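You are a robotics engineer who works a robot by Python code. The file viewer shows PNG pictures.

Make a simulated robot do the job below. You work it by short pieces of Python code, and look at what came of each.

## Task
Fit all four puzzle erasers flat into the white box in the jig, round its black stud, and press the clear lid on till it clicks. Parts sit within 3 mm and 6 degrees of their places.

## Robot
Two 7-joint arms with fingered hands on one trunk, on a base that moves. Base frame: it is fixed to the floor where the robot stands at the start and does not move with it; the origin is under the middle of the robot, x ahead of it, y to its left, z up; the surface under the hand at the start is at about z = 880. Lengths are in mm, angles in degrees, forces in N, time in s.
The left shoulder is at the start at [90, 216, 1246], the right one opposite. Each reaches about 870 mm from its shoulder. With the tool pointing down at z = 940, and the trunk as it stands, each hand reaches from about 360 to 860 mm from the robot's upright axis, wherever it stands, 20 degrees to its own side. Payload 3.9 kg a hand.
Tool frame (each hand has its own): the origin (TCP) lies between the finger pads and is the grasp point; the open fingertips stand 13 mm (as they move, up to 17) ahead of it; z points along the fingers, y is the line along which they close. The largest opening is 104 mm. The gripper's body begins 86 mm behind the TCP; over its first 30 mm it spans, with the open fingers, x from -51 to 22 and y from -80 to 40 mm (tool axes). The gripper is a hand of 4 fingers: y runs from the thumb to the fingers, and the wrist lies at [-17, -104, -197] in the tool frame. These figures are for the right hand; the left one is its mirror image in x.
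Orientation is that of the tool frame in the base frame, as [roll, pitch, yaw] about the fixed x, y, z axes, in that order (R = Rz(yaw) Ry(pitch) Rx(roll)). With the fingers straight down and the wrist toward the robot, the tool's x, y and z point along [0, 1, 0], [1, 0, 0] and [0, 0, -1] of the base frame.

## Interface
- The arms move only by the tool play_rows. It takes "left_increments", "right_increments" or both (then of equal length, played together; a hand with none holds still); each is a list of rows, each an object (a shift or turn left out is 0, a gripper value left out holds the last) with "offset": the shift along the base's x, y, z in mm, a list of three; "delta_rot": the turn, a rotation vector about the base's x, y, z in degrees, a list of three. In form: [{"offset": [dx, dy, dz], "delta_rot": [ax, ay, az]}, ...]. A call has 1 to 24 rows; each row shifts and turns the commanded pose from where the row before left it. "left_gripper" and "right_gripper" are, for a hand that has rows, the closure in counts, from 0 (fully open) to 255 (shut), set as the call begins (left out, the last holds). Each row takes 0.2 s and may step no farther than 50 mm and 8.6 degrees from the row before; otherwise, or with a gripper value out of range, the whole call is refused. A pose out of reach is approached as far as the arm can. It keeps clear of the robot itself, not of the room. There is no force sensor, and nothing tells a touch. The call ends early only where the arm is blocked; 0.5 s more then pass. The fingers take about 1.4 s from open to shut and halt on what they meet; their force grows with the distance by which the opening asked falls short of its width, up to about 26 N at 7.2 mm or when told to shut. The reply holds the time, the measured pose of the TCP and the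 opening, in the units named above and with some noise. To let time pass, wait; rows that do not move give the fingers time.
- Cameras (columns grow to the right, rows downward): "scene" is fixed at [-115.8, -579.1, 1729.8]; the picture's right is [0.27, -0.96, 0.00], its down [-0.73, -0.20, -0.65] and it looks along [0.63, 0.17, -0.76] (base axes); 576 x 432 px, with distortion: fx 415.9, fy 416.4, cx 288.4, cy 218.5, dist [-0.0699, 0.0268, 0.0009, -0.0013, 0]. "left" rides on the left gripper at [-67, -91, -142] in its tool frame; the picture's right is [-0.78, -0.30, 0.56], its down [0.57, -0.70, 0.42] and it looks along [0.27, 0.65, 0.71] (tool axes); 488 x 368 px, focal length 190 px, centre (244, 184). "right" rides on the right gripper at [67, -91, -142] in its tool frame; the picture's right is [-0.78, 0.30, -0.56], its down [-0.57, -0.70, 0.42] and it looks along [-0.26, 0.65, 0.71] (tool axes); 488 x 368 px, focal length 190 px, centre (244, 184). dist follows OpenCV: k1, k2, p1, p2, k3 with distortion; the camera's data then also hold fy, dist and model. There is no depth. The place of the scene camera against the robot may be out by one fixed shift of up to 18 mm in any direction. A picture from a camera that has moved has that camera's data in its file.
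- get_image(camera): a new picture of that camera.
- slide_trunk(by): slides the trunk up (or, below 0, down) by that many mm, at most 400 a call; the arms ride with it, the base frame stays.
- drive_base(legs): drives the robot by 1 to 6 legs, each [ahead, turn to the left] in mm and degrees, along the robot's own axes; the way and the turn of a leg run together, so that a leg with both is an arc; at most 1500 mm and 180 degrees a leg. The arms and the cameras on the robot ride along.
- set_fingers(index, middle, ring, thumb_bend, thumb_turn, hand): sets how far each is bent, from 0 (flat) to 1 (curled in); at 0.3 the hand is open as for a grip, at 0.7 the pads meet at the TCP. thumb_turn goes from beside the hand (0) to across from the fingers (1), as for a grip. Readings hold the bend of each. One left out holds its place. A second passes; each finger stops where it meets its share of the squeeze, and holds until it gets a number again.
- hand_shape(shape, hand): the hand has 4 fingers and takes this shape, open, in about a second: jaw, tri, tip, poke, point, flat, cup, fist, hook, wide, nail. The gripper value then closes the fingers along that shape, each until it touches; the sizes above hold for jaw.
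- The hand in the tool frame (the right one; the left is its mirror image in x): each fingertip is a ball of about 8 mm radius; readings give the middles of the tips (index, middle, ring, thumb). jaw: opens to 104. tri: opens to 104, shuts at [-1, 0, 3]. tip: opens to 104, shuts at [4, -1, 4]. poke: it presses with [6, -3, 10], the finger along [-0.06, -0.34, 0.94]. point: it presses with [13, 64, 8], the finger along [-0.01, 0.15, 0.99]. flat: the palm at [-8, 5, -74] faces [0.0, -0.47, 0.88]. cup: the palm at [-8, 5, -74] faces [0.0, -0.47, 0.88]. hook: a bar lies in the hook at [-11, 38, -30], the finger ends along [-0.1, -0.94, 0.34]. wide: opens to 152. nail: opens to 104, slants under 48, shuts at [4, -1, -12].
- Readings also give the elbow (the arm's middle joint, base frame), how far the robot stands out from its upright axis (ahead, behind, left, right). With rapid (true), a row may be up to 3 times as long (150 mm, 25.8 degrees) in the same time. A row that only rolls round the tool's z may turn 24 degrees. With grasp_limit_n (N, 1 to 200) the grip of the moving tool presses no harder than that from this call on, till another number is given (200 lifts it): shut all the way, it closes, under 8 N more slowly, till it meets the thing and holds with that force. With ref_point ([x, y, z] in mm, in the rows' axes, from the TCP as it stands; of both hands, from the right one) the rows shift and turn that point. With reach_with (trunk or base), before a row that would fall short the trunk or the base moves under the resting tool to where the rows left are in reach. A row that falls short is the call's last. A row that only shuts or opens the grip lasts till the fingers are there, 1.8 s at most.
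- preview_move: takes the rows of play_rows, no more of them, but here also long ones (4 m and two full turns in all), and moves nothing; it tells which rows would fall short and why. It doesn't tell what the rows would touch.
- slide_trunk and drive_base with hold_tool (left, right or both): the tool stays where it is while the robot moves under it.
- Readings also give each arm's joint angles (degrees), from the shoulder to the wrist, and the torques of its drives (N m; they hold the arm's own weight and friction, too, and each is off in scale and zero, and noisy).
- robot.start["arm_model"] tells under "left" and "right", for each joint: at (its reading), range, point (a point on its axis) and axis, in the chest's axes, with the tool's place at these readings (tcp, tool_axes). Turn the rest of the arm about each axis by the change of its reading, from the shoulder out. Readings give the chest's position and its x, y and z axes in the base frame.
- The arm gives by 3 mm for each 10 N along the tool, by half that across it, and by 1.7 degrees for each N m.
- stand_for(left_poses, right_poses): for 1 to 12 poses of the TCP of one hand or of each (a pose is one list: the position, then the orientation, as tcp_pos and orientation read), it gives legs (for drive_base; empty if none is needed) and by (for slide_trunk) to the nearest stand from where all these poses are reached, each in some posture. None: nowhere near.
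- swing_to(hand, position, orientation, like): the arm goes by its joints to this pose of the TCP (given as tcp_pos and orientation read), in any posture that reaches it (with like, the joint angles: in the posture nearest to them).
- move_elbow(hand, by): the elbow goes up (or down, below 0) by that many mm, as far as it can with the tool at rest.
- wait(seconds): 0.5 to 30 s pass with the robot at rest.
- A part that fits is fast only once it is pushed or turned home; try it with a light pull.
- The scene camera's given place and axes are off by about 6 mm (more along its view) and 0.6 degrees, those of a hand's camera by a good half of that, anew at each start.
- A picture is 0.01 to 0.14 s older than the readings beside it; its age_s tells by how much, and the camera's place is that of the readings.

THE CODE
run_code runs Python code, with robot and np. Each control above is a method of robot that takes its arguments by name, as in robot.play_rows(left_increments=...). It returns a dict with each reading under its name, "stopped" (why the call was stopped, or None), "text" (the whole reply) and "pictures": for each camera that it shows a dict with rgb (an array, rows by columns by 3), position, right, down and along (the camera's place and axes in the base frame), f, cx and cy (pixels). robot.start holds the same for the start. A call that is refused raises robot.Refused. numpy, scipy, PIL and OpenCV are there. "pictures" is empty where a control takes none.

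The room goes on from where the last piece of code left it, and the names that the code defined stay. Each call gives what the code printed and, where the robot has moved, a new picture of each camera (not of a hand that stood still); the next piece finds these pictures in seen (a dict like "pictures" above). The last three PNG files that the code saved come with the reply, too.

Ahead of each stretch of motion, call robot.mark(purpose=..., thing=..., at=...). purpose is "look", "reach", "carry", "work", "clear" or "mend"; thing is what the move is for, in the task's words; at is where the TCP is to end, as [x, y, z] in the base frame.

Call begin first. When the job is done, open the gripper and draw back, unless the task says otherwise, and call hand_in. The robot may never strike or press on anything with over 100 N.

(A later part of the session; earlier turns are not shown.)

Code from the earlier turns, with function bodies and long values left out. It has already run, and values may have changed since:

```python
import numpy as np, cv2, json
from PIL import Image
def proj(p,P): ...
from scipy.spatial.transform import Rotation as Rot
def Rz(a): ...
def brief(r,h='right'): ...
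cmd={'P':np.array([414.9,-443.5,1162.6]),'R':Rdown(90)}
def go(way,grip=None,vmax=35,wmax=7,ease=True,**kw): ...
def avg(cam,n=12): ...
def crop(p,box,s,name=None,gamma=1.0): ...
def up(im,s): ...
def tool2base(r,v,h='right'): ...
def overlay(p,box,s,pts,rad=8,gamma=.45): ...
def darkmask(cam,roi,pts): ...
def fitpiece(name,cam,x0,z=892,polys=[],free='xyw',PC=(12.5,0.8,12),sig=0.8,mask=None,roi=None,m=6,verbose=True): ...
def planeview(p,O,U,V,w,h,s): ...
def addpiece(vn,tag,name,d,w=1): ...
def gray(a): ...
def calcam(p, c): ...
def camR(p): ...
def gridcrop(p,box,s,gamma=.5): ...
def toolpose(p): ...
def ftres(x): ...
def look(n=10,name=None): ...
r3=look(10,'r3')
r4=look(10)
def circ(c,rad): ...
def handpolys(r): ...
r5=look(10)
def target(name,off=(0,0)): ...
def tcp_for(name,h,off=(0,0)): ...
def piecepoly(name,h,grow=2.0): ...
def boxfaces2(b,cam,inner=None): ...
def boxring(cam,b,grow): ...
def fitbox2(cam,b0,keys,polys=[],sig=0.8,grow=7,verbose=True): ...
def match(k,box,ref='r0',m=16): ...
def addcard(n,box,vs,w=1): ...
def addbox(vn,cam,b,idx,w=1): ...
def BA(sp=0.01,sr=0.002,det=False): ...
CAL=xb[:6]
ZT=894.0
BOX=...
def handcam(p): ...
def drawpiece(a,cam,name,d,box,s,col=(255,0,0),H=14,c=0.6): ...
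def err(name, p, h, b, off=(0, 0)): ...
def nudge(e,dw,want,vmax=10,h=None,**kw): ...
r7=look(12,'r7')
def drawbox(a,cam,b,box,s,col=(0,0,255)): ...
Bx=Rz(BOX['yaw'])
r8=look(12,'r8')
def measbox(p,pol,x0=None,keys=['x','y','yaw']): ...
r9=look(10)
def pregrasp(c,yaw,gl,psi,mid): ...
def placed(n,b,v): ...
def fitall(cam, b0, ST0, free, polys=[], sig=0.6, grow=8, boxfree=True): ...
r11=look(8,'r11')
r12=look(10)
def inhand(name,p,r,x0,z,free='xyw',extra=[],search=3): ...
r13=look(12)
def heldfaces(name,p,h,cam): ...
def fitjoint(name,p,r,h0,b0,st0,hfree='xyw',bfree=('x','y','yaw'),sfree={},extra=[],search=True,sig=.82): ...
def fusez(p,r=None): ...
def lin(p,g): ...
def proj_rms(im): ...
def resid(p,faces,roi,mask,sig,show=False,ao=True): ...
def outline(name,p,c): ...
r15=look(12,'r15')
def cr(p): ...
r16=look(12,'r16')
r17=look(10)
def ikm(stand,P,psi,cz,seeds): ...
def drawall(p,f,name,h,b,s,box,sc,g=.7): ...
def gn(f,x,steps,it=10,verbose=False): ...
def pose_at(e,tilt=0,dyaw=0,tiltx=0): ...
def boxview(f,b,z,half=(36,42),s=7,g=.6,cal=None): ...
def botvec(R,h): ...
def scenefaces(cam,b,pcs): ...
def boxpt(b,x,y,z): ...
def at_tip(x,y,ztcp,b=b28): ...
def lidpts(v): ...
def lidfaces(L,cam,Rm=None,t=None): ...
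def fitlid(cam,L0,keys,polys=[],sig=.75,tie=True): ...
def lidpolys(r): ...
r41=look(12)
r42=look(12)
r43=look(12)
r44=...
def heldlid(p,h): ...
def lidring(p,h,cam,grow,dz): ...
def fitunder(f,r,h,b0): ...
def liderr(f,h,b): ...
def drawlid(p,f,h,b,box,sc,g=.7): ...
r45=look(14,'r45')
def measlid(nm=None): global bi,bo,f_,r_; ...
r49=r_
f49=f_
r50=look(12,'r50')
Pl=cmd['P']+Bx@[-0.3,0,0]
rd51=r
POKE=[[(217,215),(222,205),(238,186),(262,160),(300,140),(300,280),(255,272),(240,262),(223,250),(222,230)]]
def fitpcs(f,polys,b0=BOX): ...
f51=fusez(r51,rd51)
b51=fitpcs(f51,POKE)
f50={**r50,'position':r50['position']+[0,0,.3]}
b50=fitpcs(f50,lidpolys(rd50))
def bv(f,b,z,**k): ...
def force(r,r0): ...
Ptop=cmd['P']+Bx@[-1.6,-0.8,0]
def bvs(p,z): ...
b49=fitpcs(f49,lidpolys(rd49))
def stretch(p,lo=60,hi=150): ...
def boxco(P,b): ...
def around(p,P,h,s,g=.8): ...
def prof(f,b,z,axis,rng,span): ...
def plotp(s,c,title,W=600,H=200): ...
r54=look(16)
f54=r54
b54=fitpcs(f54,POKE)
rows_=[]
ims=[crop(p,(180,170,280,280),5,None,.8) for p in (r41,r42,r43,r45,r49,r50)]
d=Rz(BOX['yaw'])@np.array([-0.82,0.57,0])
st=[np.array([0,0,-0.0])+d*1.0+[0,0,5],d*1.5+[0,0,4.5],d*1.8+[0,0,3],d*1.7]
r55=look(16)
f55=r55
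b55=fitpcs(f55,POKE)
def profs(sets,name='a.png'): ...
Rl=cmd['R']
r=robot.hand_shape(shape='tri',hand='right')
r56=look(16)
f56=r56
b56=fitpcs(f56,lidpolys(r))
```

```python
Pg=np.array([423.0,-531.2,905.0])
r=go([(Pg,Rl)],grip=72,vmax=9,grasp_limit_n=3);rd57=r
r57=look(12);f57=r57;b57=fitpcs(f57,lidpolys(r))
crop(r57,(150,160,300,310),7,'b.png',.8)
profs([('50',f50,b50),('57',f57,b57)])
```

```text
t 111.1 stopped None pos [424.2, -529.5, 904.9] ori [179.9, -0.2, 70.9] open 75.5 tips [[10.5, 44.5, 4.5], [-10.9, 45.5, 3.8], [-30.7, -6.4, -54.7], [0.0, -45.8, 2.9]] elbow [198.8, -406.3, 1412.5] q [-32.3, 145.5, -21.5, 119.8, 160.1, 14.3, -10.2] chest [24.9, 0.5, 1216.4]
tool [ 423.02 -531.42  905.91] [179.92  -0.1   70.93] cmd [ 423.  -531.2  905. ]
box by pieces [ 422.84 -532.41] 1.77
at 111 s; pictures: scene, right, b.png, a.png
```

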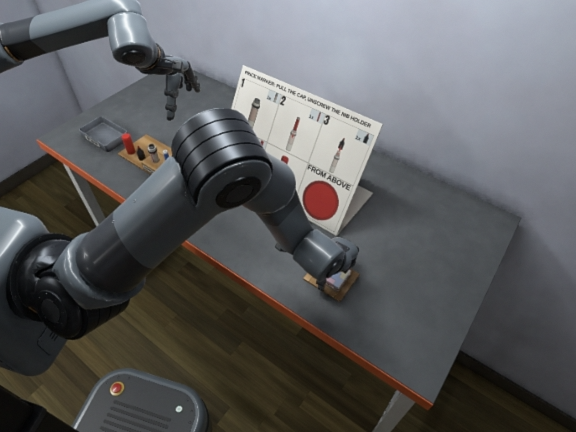

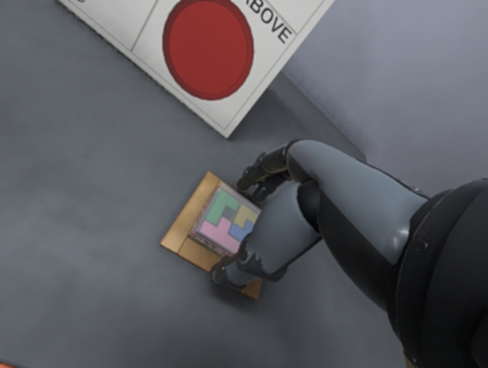

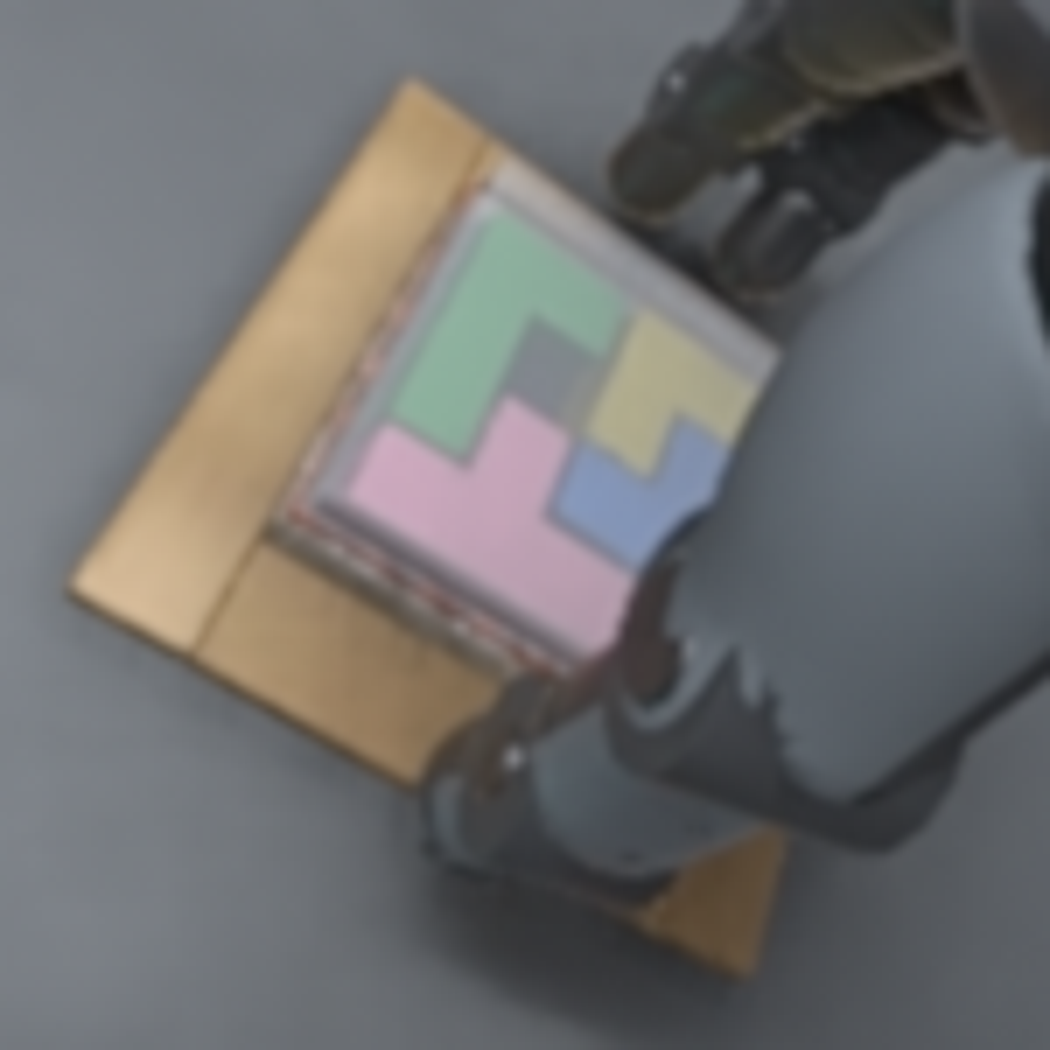

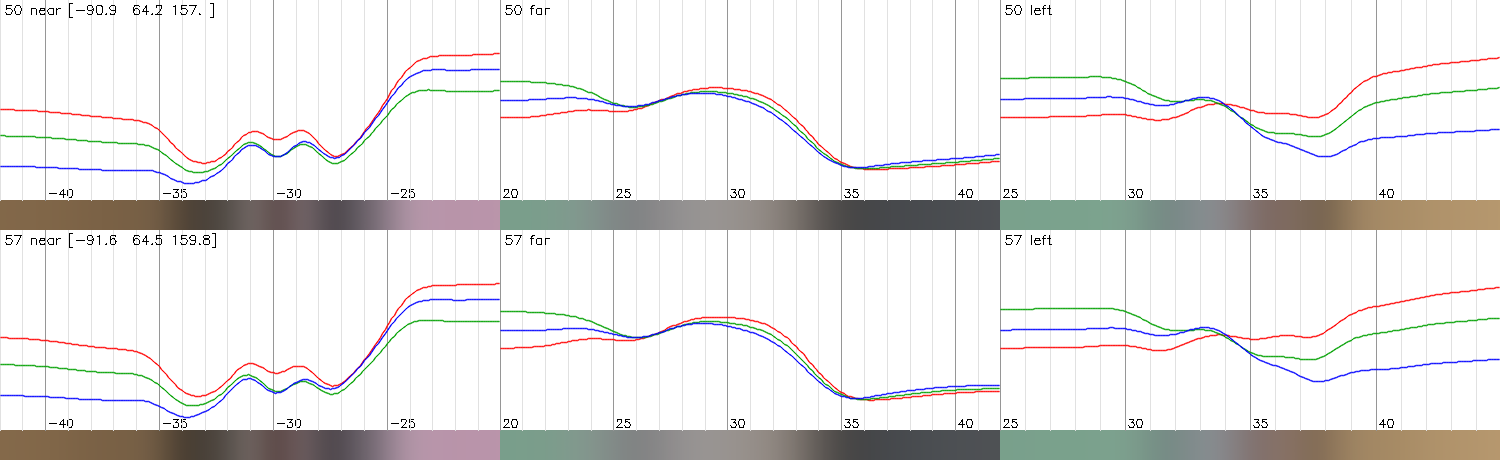

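```python
robot.mark(purpose='work',thing='clear lid',at=[423,-532,909])
r=robot.play_rows(right_increments=[{'offset':[0,0,0]}],right_gripper=255,grasp_limit_n=4);rd58=r;brief(r)
r58=look(8);f58=r58;b58=fitpcs(f58,lidpolys(r))
r=robot.play_rows(right_increments=[{'offset':[0,0,2]},{'offset':[0,0,2]}]);rd59=r;brief(r);cmd['P']=cmd['P']+[0,0,4]
print('force',force(r,rd58),r['right_joint torques'],rd58['right_joint torques'],rd57['right_joint torques'])
r59=look(12);f59=r59;b59=fitpcs(f59,lidpolys(r))
Image.fromarray(np.hstack([crop(p,(170,165,280,290),5,None,.8) for p in (r57,r58,r59)])).save('b.png')
profs([('57',f57,b57),('58',f58,b58),('59',f59,b59)])
```

```text
t 112.8 stopped None pos [424.0, -529.9, 903.7] ori [179.9, -0.2, 70.9] open 53.9 tips [[9.6, 32.5, 3.5], [-11.3, 32.4, 3.9], [-30.1, -6.7, -59.2], [-0.2, -36.4, 3.2]] elbow [198.0, -407.5, 1414.0] q [-32.5, 145.5, -21.4, 119.6, 160.1, 14.3, -10.2] chest [25.1, 0.4, 1216.4]
tool [ 424.35 -532.27  904.37] [179.92  -0.13  70.81] cmd [ 423.  -531.2  905. ]
box by pieces [ 422.18 -532.09] 1.89
t 113.5 stopped None pos [424.4, -530.6, 908.4] ori [179.9, -0.3, 70.9] open 53.8 tips [[9.6, 32.5, 3.5], [-11.3, 32.4, 3.9], [-30.0, -6.6, -61.2], [-0.2, -36.4, 3.2]] elbow [197.6, -402.3, 1415.4] q [-31.6, 145.8, -21.9, 119.8, 160.0, 13.9, -10.0] chest [24.9, 0.4, 1216.4]
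force [-1.1  0.1  4.1] [8.26, 7.47, 2.59, -3.79, -0.38, 0.76, 0.11] [7.8, 6.3, 2.36, -3.22, -0.29, 0.47, 0.03] [8.41, 6.36, 2.71, -3.43, -0.39, 0.93, 0.04]
tool [ 424.51 -531.05  907.42] [179.83  -0.13  70.91] cmd [ 423.  -531.2  909. ]
box by pieces [ 422.85 -532.14] 2.31
at 114 s; pictures: scene, right, b.png, a.png
```

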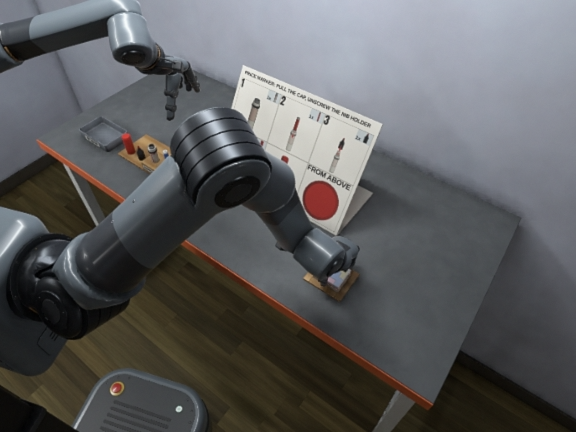

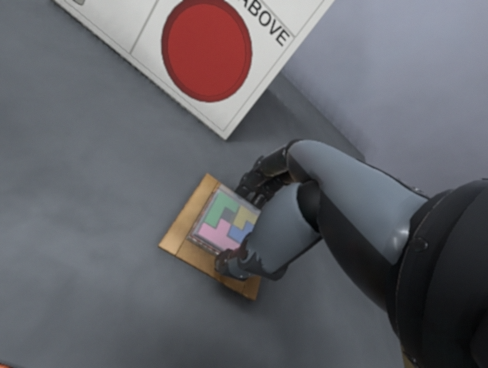

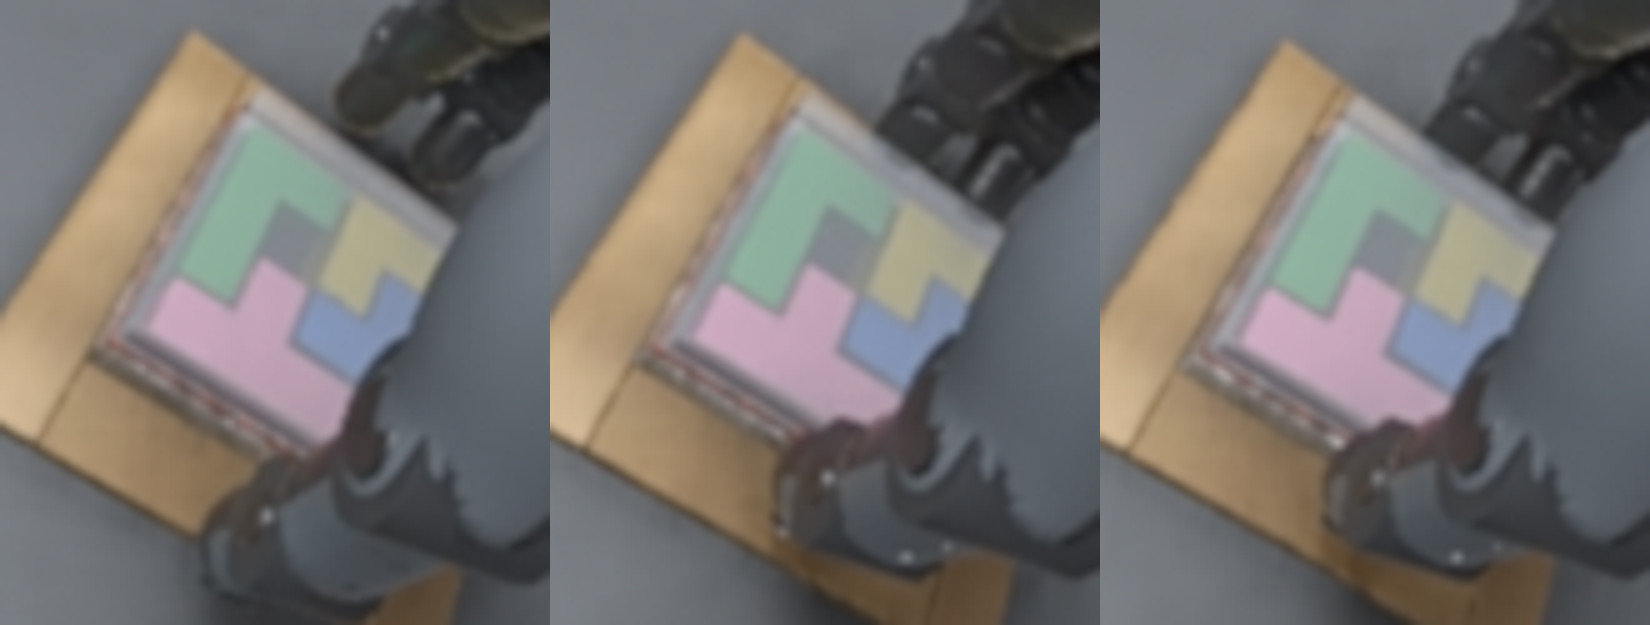

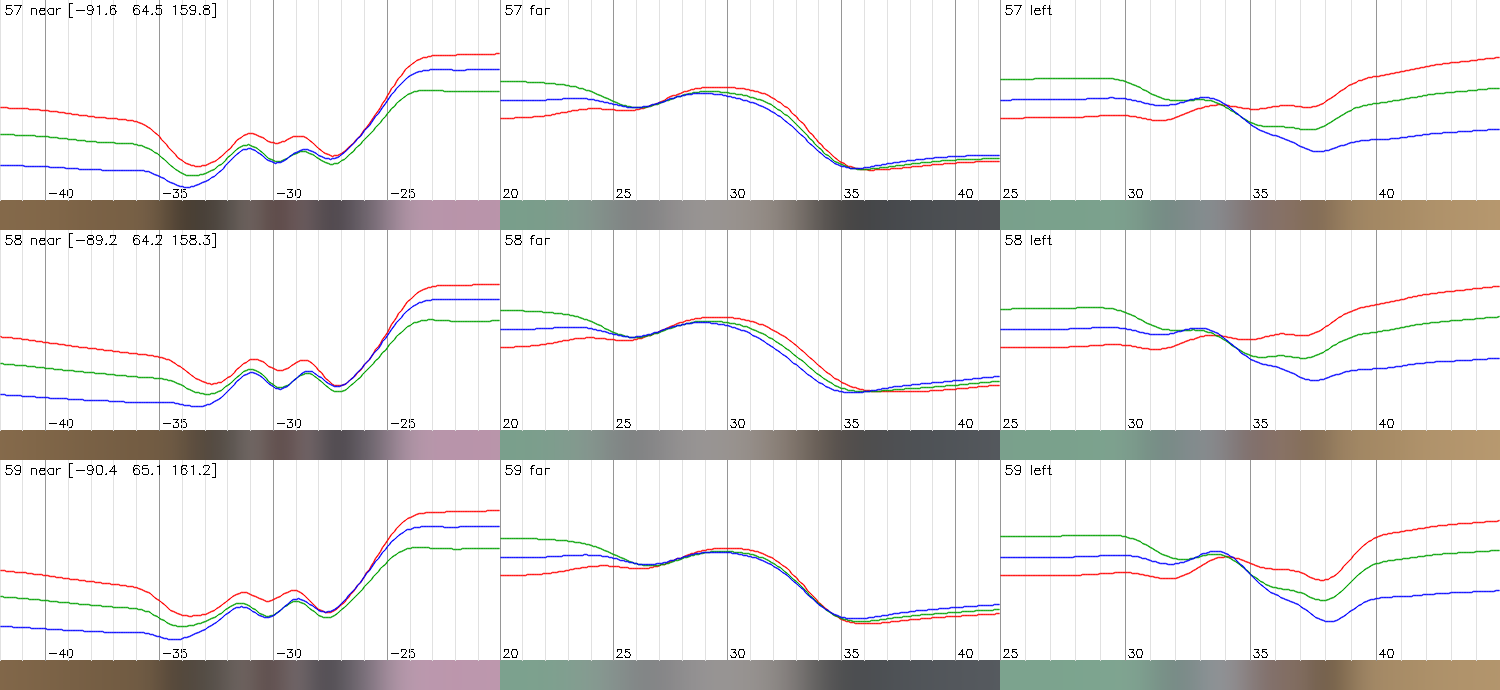

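```python
print('ZT',ZT)
def shift(a,b,poly):
    A_=np.asarray(a['rgb'],np.float32);B_=np.asarray(b['rgb'],np.float32)
    m=np.zeros(A_.shape[:2],np.uint8);cv2.fillPoly(m,[np.round(poly).astype(np.int32)],1);yy,xx=np.nonzero(m)
    def f(v):
        s=cv2.remap(B_,(xx+v[0]).astype(np.float32)[None],(yy+v[1]).astype(np.float32)[None],cv2.INTER_CUBIC)[0];t=A_[yy,xx]
        return (s/s.mean(0)-t/t.mean(0)).ravel()
    v0=min(([dx,dy] for dx in np.arange(-3,3.1,.5) for dy in np.arange(-3,3.1,.5)),key=lambda v:np.sum(f(v)**2))
    v,e=gn(f,v0,[.2,.2]);return v.round(2)
cam=calcam(f58,CAL)
def pol(x0,x1,y0,y1,z): return proj(cam,[boxpt(b58,x,y,z) for x,y in[(x0,y0),(x1,y0),(x1,y1),(x0,y1)]])
for nm,pl in [('erasers',pol(-20,15,-12,27,7.7)),('erasers left',pol(-20,20,8,27,7.7)),('erasers right',pol(-10,15,-15,5,7.7)),('lid NL',pol(-31,-22,26,36,7.7)),('lid FL',pol(22,33,26,35,7.7)),('jig NL',pol(-50,-36,30,56,-7)),('jig FL',pol(36,50,42,56,-7))]:
    print(nm,'57->58',shift(r57,r58,pl),'58->59',shift(r58,r59,pl))
P_=boxpt(b58,0,10,7.7);print('px per mm down',proj(cam,P_-[0,0,1])-proj(cam,P_))
for k in ('rd42','rd43','rd44','rd45','rd49','rd58','rd59'):print(k,globals()[k]['right_fingertips'],globals()[k]['right_opening'])
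```

```text
ZT 894.0
erasers 57->58 [-0.54  2.4 ] 58->59 [-0.79 -0.36]
erasers left 57->58 [-0.65  0.43] 58->59 [-0.37  0.31]
erasers right 57->58 [-0.39  1.53] 58->59 [-0.48  0.57]
lid NL 57->58 [-2.06  0.57] 58->59 [-0.54  0.38]
lid FL 57->58 [-1.66 -1.65] 58->59 [ 0.13 -1.22]
jig NL 57->58 [-1.61  1.83] 58->59 [ 0.39 -0.48]
jig FL 57->58 [-2.65  2.36] 58->59 [-0.18  0.45]
px per mm down [-0.02574429  0.01512312]
rd42 [[10.5, 34.6, 3.8], [-11.3, 35.2, 3.2], [-30.6, -7.3, -55.0], [0.3, -36.0, 2.8]] 53.3
rd43 [[9.4, 34.5, 4.3], [-10.7, 34.0, 3.6], [-29.4, -4.8, -63.8], [0.3, -36.0, 2.8]] 52.3
rd44 [[9.4, 34.5, 4.3], [-10.7, 34.0, 3.6], [-29.4, -4.8, -63.8], [0.3, -36.0, 2.8]] 52.1
rd45 [[9.4, 34.5, 4.3], [-10.7, 34.0, 3.6], [-29.4, -4.8, -63.8], [0.3, -36.0, 2.8]] 52.1
rd49 [[9.4, 34.5, 4.3], [-10.7, 34.0, 3.6], [-29.9, -3.7, -64.7], [0.3, -36.0, 2.8]] 52.1
rd58 [[9.6, 32.5, 3.5], [-11.3, 32.4, 3.9], [-30.1, -6.7, -59.2], [-0.2, -36.4, 3.2]] 53.9
rd59 [[9.6, 32.5, 3.5], [-11.3, 32.4, 3.9], [-30.0, -6.6, -61.2], [-0.2, -36.4, 3.2]] 53.8
at 114 s; pictures: none, as the robot has not moved
```

```python
bp=lambda b,x,y,z:Rz(b['yaw'])@np.array([x,y,z],float)+[b['x'],b['y'],b['z']]
def pol(x0,x1,y0,y1,z): return proj(cam,[bp(b58,x,y,z) for x,y in[(x0,y0),(x1,y0),(x1,y1),(x0,y1)]])
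for nm,pl in [('erasers',pol(-20,15,-12,27,7.7)),('erasers left',pol(-20,20,8,27,7.7)),('erasers right',pol(-10,15,-15,5,7.7)),('lid NL',pol(-31,-22,26,36,7.7)),('lid FL',pol(22,31,26,35,7.7)),('jig NL',pol(-50,-38,30,56,-7)),('jig FL',pol(36,50,42,56,-7))]:
    print(nm,'57->58',shift(r57,r58,pl),'58->59',shift(r58,r59,pl))
for P_ in (bp(b58,0,10,7.7),bp(b58,-45,51,-7),bp(b58,45,51,-7)):print('px per mm down',(proj(cam,P_-[0,0,1])-proj(cam,P_)).round(2),'per mm x',(proj(cam,P_+Bx[:,0])-proj(cam,P_)).round(2),'y',(proj(cam,P_+Bx[:,1])-proj(cam,P_)).round(2))
```

```text
erasers 57->58 [-0.48  0.91] 58->59 [-0.34  0.56]
erasers left 57->58 [-0.48  1.27] 58->59 [-0.47  0.69]
erasers right 57->58 [-0.41  0.61] 58->59 [-0.14  0.33]
lid NL 57->58 [-0.96  1.59] 58->59 [-0.09  0.7 ]
lid FL 57->58 [-0.24  0.99] 58->59 [-0.51  0.55]
jig NL 57->58 [-0.39  0.9 ] 58->59 [-1.24  0.89]
jig FL 57->58 [-0.17  0.4 ] 58->59 [-1.32  1.4 ]
px per mm down [-0.53  0.31] per mm x [ 0.38 -0.87] y [-0.84 -0.57]
px per mm down [-0.29  0.25] per mm x [ 0.76 -1.14] y [-1.13 -0.64]
px per mm down [-0.38  0.43] per mm x [ 0.39 -0.59] y [-0.75 -0.55]
at 114 s; pictures: none, as the robot has not moved
```

```python
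for k in (11,12,13,14,15,16,17,3,4,5,7,8,9,41,42,43,44,45,49,50,57,58,59):
    p=globals()['r%d'%k];P,T=toolpose(p);d=globals().get('rd%d'%k)
    print(k,P.round(1),Rot.from_matrix(T).as_euler('xyz',degrees=True).round(1),d and (d['right_tcp_pos'],d['right_fingertips'][0],d['right_fingertips'][3]))
ims=[gridcrop(p,(205,195,260,245),9,.7) for p in (r11,r12,r13,r15,r16,r17)]
Image.fromarray(np.vstack([np.hstack(ims[i:i+3]) for i in (0,3)])).save('a.png')
ims=[gridcrop(p,(210,190,265,245),9,.7) for p in (r3,r4,r5,r7,r8,r9)]
Image.fromarray(np.vstack([np.hstack(ims[i:i+3]) for i in (0,3)])).save('b.png')
```

```text
11 [ 519.3 -194.   883.4] [180.   -0.   47.6] None
12 [ 519.6 -193.6  883.9] [180.   -0.   47.6] ([519.5, -192.6, 883.1], [9.3, 16.1, -12.2], [1.3, -19.9, -13.5])
13 [ 518.6 -191.3  914.6] [-180.    -0.1   47.6] ([519.2, -190.0, 914.9], [9.6, 14.6, -12.4], [0.3, -19.1, -13.5])
14 [ 413.7 -526.4  906.7] [179.8   0.2  57.4] ([413.5, -526.5, 906.7], [9.6, 14.6, -12.4], [0.3, -19.1, -13.5])
15 [ 414.6 -524.1  895.4] [179.8   0.3  57.4] ([414.8, -522.2, 895.4], [9.6, 14.6, -12.4], [2.5, -20.0, -12.9])
16 [ 414.2 -524.1  890.7] [179.9   0.1  59.6] ([414.5, -522.1, 890.4], [9.6, 14.6, -12.4], [2.5, -20.0, -12.9])
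17 [ 413.9 -523.1  888.8] [-179.9   -0.1   59.6] ([413.4, -521.9, 889.4], [8.7, 21.7, -11.7], [3.0, -24.5, -13.0])
3 [ 425.1 -433.9  881.7] [-179.8    0.1   20.9] None
4 [ 425.  -433.9  881.9] [-179.8    0.1   20.9] None
5 [ 425.4 -433.6  914.2] [-180.    -0.1   20.8] None
7 [ 437.3 -550.3  896.1] [180.    0.3 151.2] None
8 [ 436.3 -551.   887.6] [180.    0.3 151.2] None
9 [ 435.9 -551.3  887.8] [180.    0.3 151.2] None
41 [ 683.1 -746.7  893.5] [179.8   0.1  93.4] ([681.5, -746.7, 893.3], [10.8, 42.8, 3.5], [0.0, -43.2, 3.1])
42 [ 682.7 -746.9  893.5] [179.9   0.1  93.4] ([681.2, -746.9, 893.4], [10.5, 34.6, 3.8], [0.3, -36.0, 2.8])
43 [ 683.  -747.   933.4] [179.9   0.1  93.8] ([682.8, -745.5, 933.2], [9.4, 34.5, 4.3], [0.3, -36.0, 2.8])
44 [ 424.3 -531.7  921.3] [179.7   0.1  70.9] ([424.4, -531.6, 921.1], [9.4, 34.5, 4.3], [0.3, -36.0, 2.8])
45 [ 423.5 -533.6  912.6] [179.9  -0.1  70.9] ([422.1, -533.4, 913.7], [9.4, 34.5, 4.3], [0.3, -36.0, 2.8])
49 [ 425.  -530.8  904.2] [179.9  -0.1  71. ] ([423.0, -530.1, 905.8], [9.4, 34.5, 4.3], [0.3, -36.0, 2.8])
50 [ 426.  -531.4  902.9] [179.8  -0.2  70.9] ([423.2, -531.3, 902.9], [11.0, 41.5, 4.2], [0.8, -43.3, 2.6])
57 [ 423.  -531.4  905.9] [179.9  -0.1  70.9] ([424.2, -529.5, 904.9], [10.5, 44.5, 4.5], [0.0, -45.8, 2.9])
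58 [ 424.4 -532.3  904.4] [179.9  -0.1  70.8] ([424.0, -529.9, 903.7], [9.6, 32.5, 3.5], [-0.2, -36.4, 3.2])
59 [ 424.5 -531.1  907.4] [179.8  -0.1  70.9] ([424.4, -530.6, 908.4], [9.6, 32.5, 3.5], [-0.2, -36.4, 3.2])
at 114 s; pictures: a.png, b.png
```

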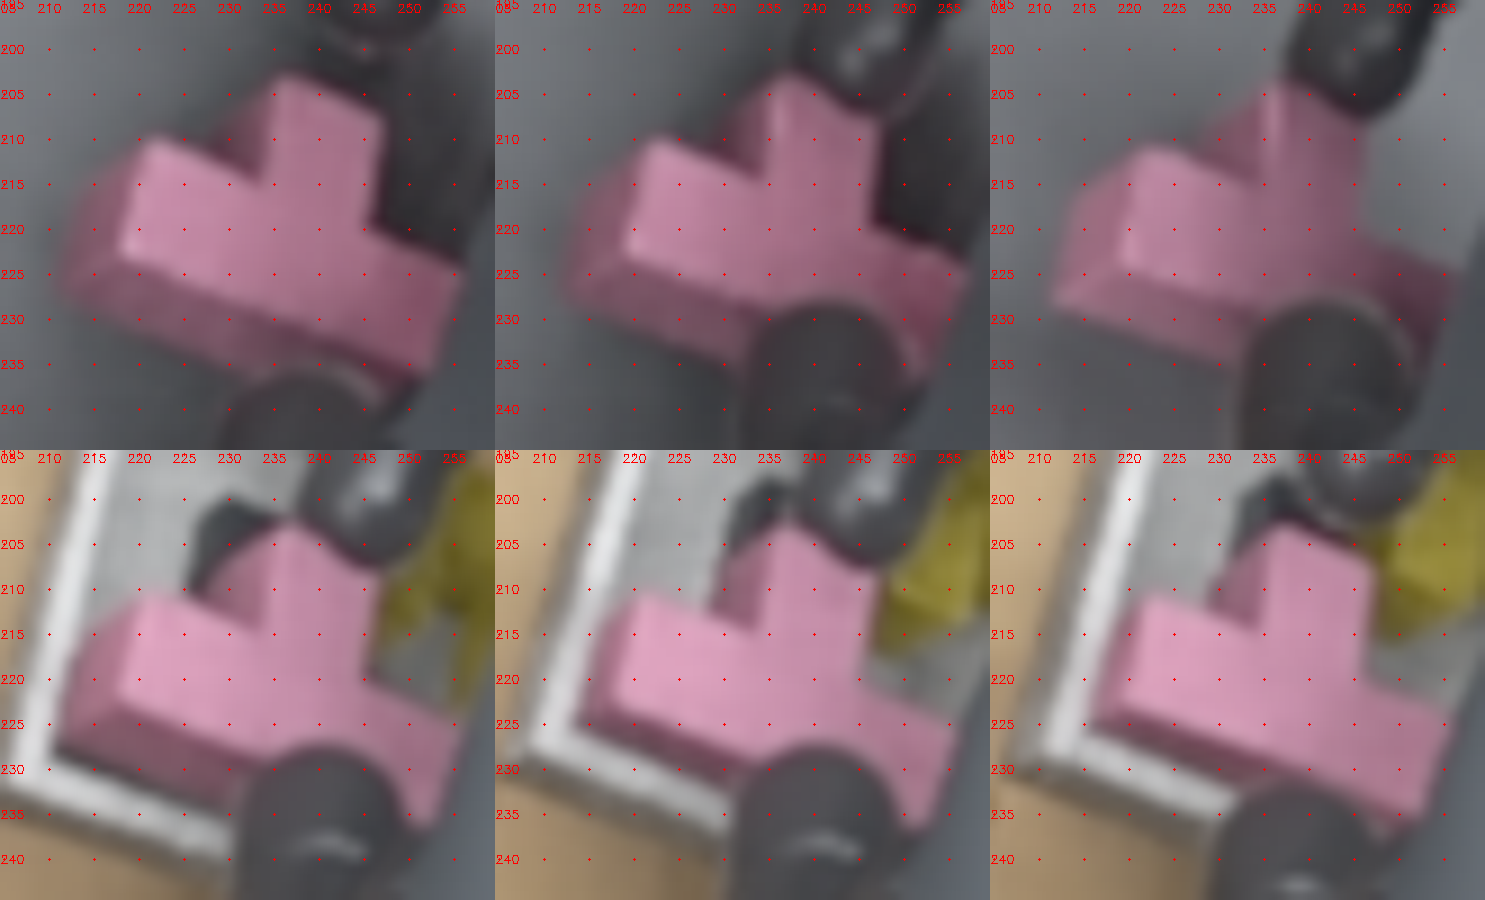

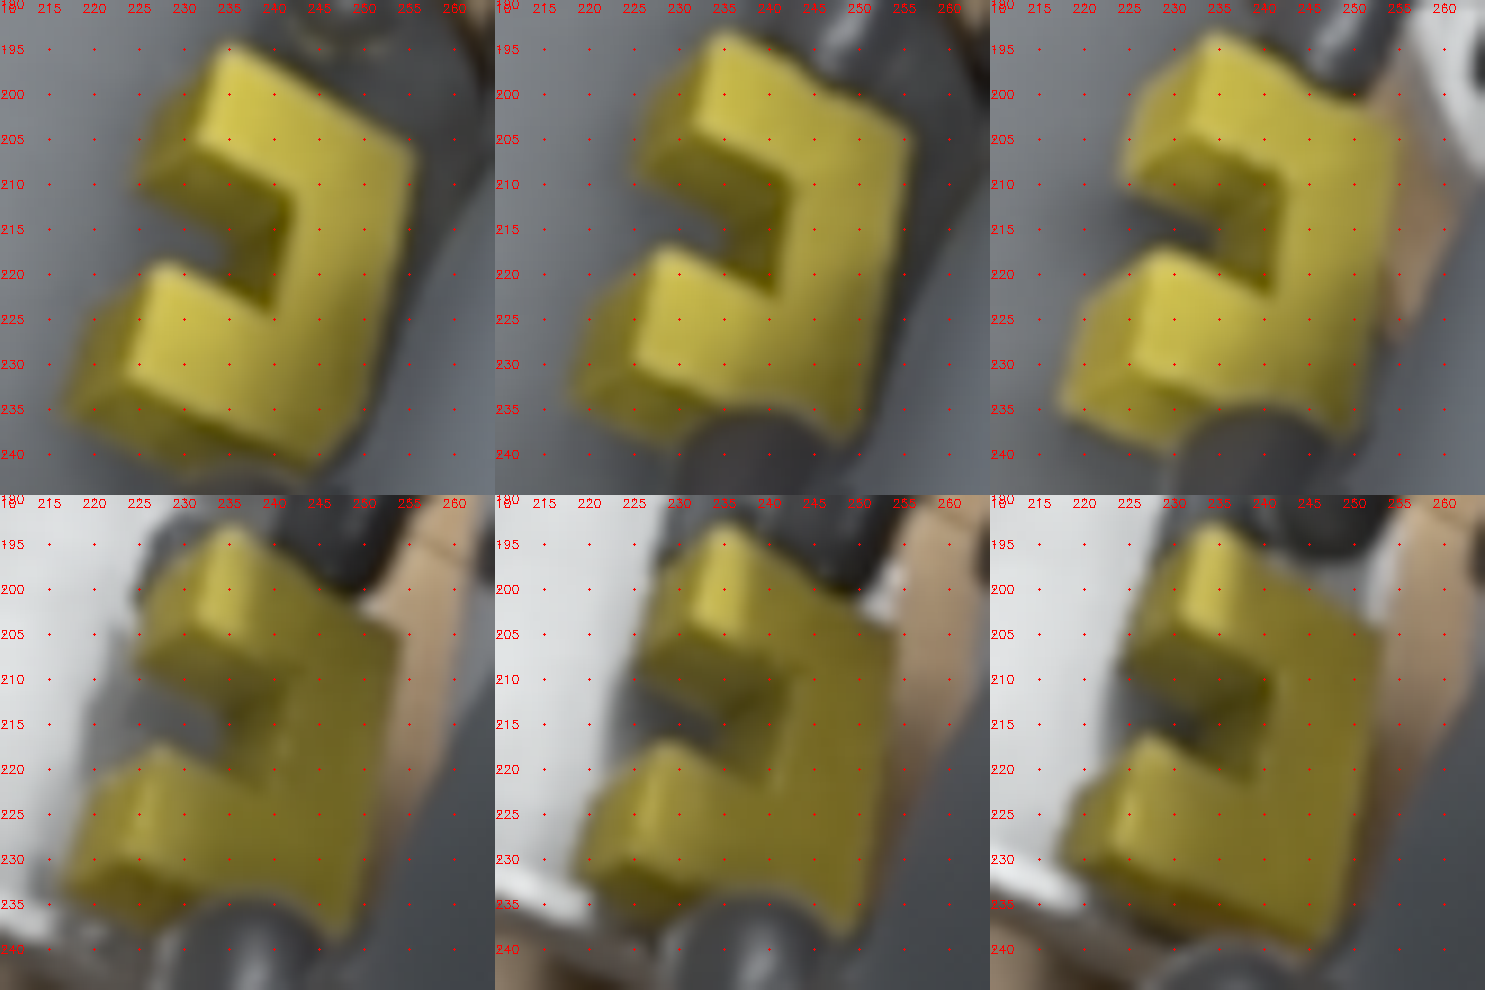

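```python
robot.mark(purpose='carry',thing='white box with the clear lid',at=[424,-531,904])
r=robot.play_rows(right_increments=[{'offset':[0,0,-2.5]},{'offset':[0,0,-2.0]},{'offset':[0,0,-1.0]}]);rd60=r;brief(r);cmd['P']=cmd['P']+[0,0,-5.5]
print('force',force(r,rd57))
r60=look(10);f60=r60;b60=fitpcs(f60,lidpolys(r))
for nm,pl in [('erasers',pol(-20,15,-12,27,7.7)),('lid NL',pol(-31,-22,26,36,7.7)),('lid FL',pol(22,31,26,35,7.7)),('jig NL',pol(-50,-38,30,56,-7)),('jig FL',pol(36,50,42,56,-7))]:
    print(nm,'58->60',shift(r58,r60,pl),'57->60',shift(r57,r60,pl))
Image.fromarray(np.hstack([crop(p,(170,165,280,290),5,None,.8) for p in (r58,r59,r60)])).save('b.png')
profs([('58',f58,b58),('59',f59,b59),('60',f60,b60)])
for off in ([-25,35,95],[-10,0,100],[0,60,100]):
    print(off,robot.preview_move(right_increments=[{'offset':[0,0,30]},{'offset':(np.array(off)-[0,0,30]).tolist()}])['text'][:400])
```

```text
t 114.4 stopped None pos [424.2, -531.3, 904.8] ori [179.9, -0.2, 70.9] open 53.4 tips [[9.6, 32.5, 3.5], [-11.2, 31.6, 4.1], [-30.0, -6.6, -61.2], [-0.2, -36.4, 3.2]] elbow [196.9, -407.5, 1413.6] q [-33.1, 145.4, -20.9, 119.2, 160.1, 14.3, -10.1] chest [24.5, 0.8, 1216.5]
force [ 1.8 -1.1 -4.7]
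tool [ 424.61 -533.38  903.77] [179.92  -0.05  70.9 ] cmd [ 423.  -531.2  903.5]
box by pieces [ 421.88 -533.09] 1.7
erasers 58->60 [0.02 0.27] 57->60 [-0.46  1.2 ]
lid NL 58->60 [0.31 0.32] 57->60 [-0.88  1.99]
lid FL 58->60 [-0.05  0.23] 57->60 [-0.28  1.12]
jig NL 58->60 [-0.56  0.42] 57->60 [-0.93  1.34]
jig FL 58->60 [-0.26 -0.12] 57->60 [-0.42  0.29]
[-25, 35, 95] right hand would fall short: row 2 (row 2: joint 2, 5 at its end (1 is at the shoulder); short by 70.0 mm and 1.0 degrees; another posture of the arm reaches the last pose; with reach_with the robot looks for a place from which the rows are in reach)
right fingertips at the last pose, as now bent (base frame): [[433.0, -497.0, 994.0], [426.0, -517.0, 994.0], [383.0, -522.0, 1059.0], [364.0, -484.0
[-10, 0, 100] right hand would fall short: row 2 (row 2: joint 2, 5 at its end (1 is at the shoulder); short by 60.0 mm and 1.0 degrees; another posture of the arm reaches the last pose; with reach_with the robot looks for a place from which the rows are in reach)
right fingertips at the last pose, as now bent (base frame): [[448.0, -532.0, 999.0], [441.0, -552.0, 999.0], [398.0, -557.0, 1064.0], [379.0, -519.0
[0, 60, 100] right hand would fall short: row 2 (row 2: joint 2, 5 at its end (1 is at the shoulder); short by 91.0 mm and 0.0 degrees; another posture of the arm reaches the last pose; with reach_with the robot looks for a place from which the rows are in reach)
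right fingertips at the last pose, as now bent (base frame): [[458.0, -472.0, 999.0], [451.0, -492.0, 999.0], [408.0, -497.0, 1064.0], [389.0, -459.0
at 114 s; pictures: scene, right, b.png, a.png
```

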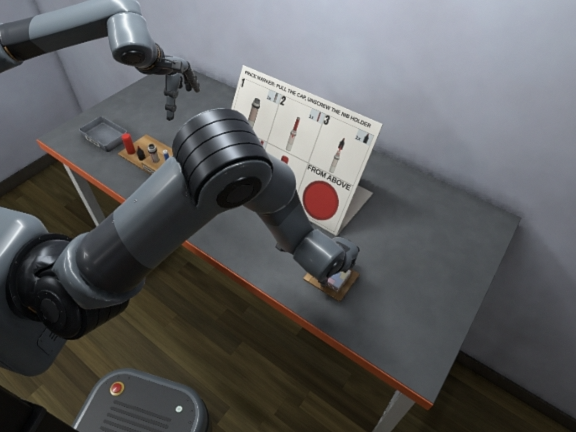

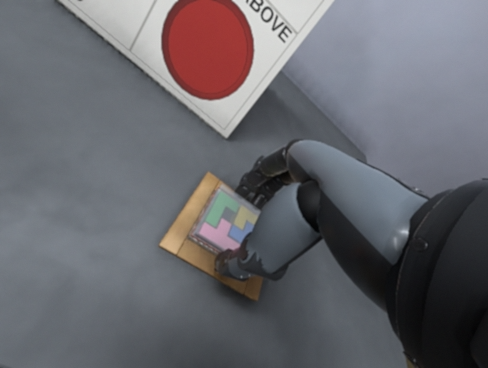

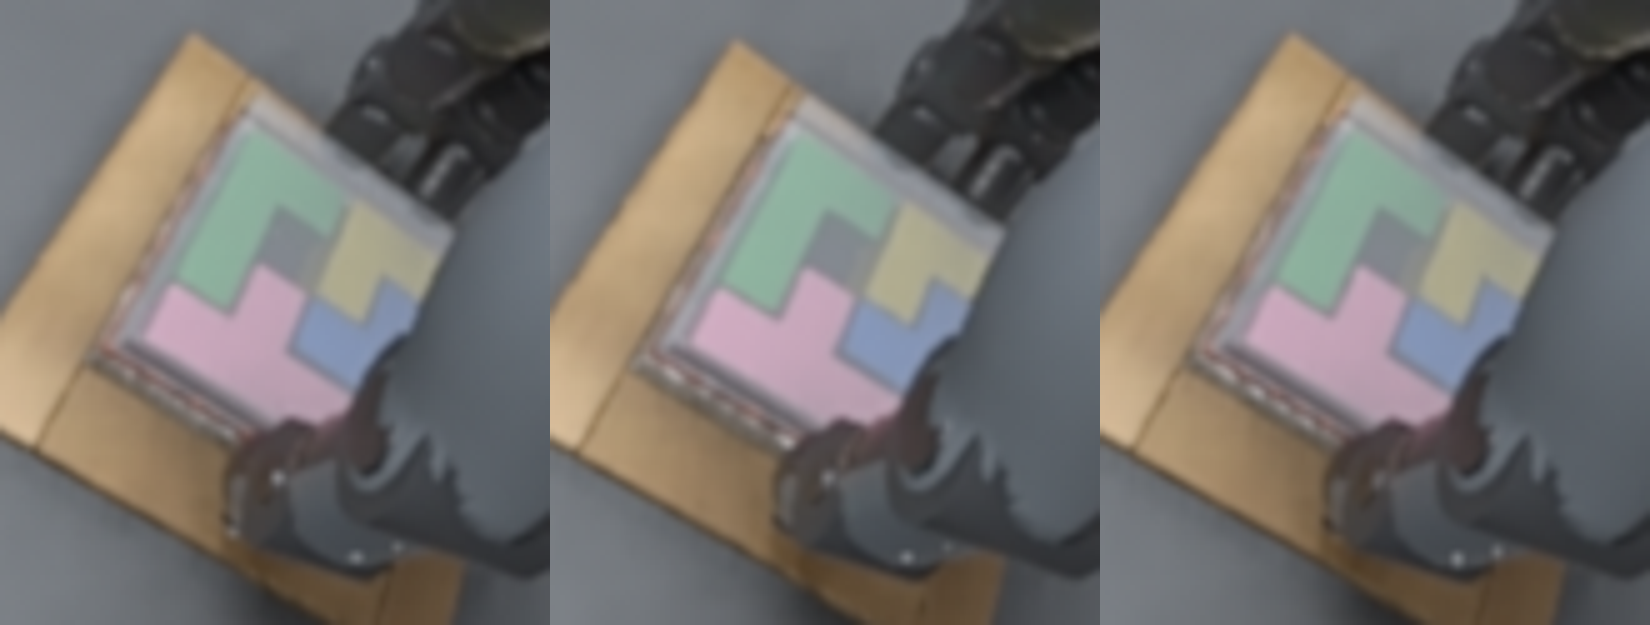

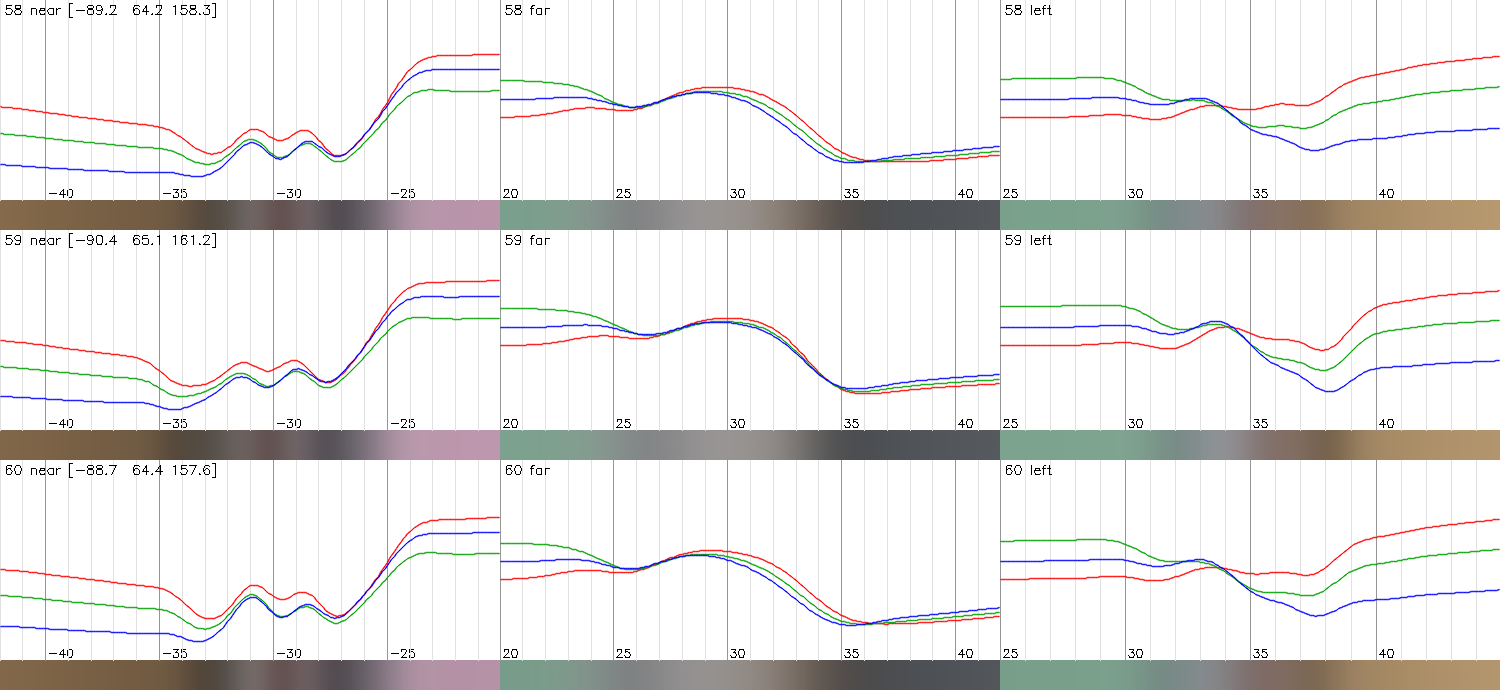

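```python
for off in ([0,-100,70],[-20,-140,80],[-20,-160,100],[0,-180,110]):
    t=robot.preview_move(right_increments=[{'offset':[0,0,28]},{'offset':(np.array(off)-[0,0,28]).tolist()}])['text'];print(off,t[:330],'\n')
```

```text
[0, -100, 70] every row is in reach
right fingertips at the last pose, as now bent (base frame): [[458.0, -632.0, 969.0], [451.0, -652.0, 969.0], [408.0, -657.0, 1034.0], [389.0, -619.0, 970.0]] 

[-20, -140, 80] every row is in reach
right fingertips at the last pose, as now bent (base frame): [[438.0, -672.0, 979.0], [431.0, -692.0, 979.0], [388.0, -697.0, 1044.0], [369.0, -659.0, 980.0]] 

[-20, -160, 100] every row is in reach
right fingertips at the last pose, as now bent (base frame): [[438.0, -692.0, 999.0], [431.0, -712.0, 999.0], [388.0, -717.0, 1064.0], [369.0, -679.0, 1000.0]] 

[0, -180, 110] every row is in reach
right fingertips at the last pose, as now bent (base frame): [[458.0, -712.0, 1009.0], [451.0, -732.0, 1009.0], [408.0, -737.0, 1074.0], [389.0, -699.0, 1010.0]]
at 114 s; pictures: scene
```

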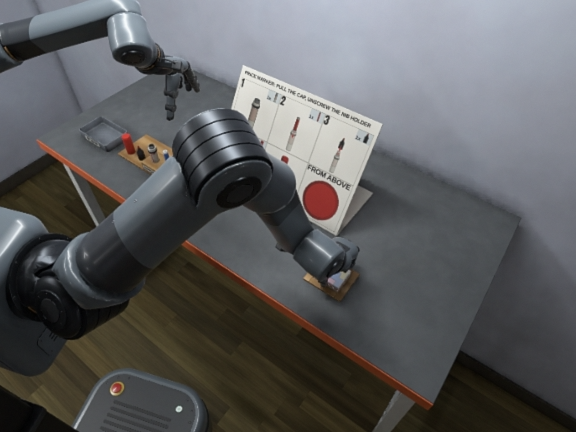

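```python
Pe=cmd['P']+[-20,-160,100]
robot.mark(purpose='clear',thing='clear lid',at=Pe.round().tolist())
offs=[[0,0,0],[0,0,2],[0,0,10],[0,-3,16],[-2,-17,16],[-4,-32,16],[-5,-38,15],[-4,-34,12],[-3,-24,8],[-2,-12,5]]
print(np.sum(offs,0))
r=robot.play_rows(right_increments=[{'offset':o} for o in offs],right_gripper=0,grasp_limit_n=200);rd61=r;brief(r);cmd['P']=Pe
r61=look(16);sc14=avg('scene',20)
u,v=proj(r61,[423,-533,895]).round().astype(int);print(u,v)
crop(r61,(max(u-70,0),v-70,max(u-70,0)+140,v+70),7,'a.png',.8)
crop(sc14,(290,239,370,319),12,'b.png',.8)
```

```text
[ -20 -160  100]
t 118.0 stopped None pos [404.6, -691.5, 1000.5] ori [179.9, -0.3, 71.1] open 101.0 tips [[11.8, 58.9, 2.5], [-11.5, 59.7, 3.7], [-30.3, -7.2, -54.0], [-0.6, -59.5, 1.6]] elbow [83.3, -466.5, 1376.1] q [22.7, 128.8, -63.2, 96.5, 145.0, -21.8, -21.2] chest [24.6, 0.4, 1216.9]
tool [ 404.99 -692.06 1000.  ] [179.99  -0.36  71.01] cmd [ 403.  -691.2 1003.5]
53 200
at 118 s; pictures: scene, right, a.png, b.png
```

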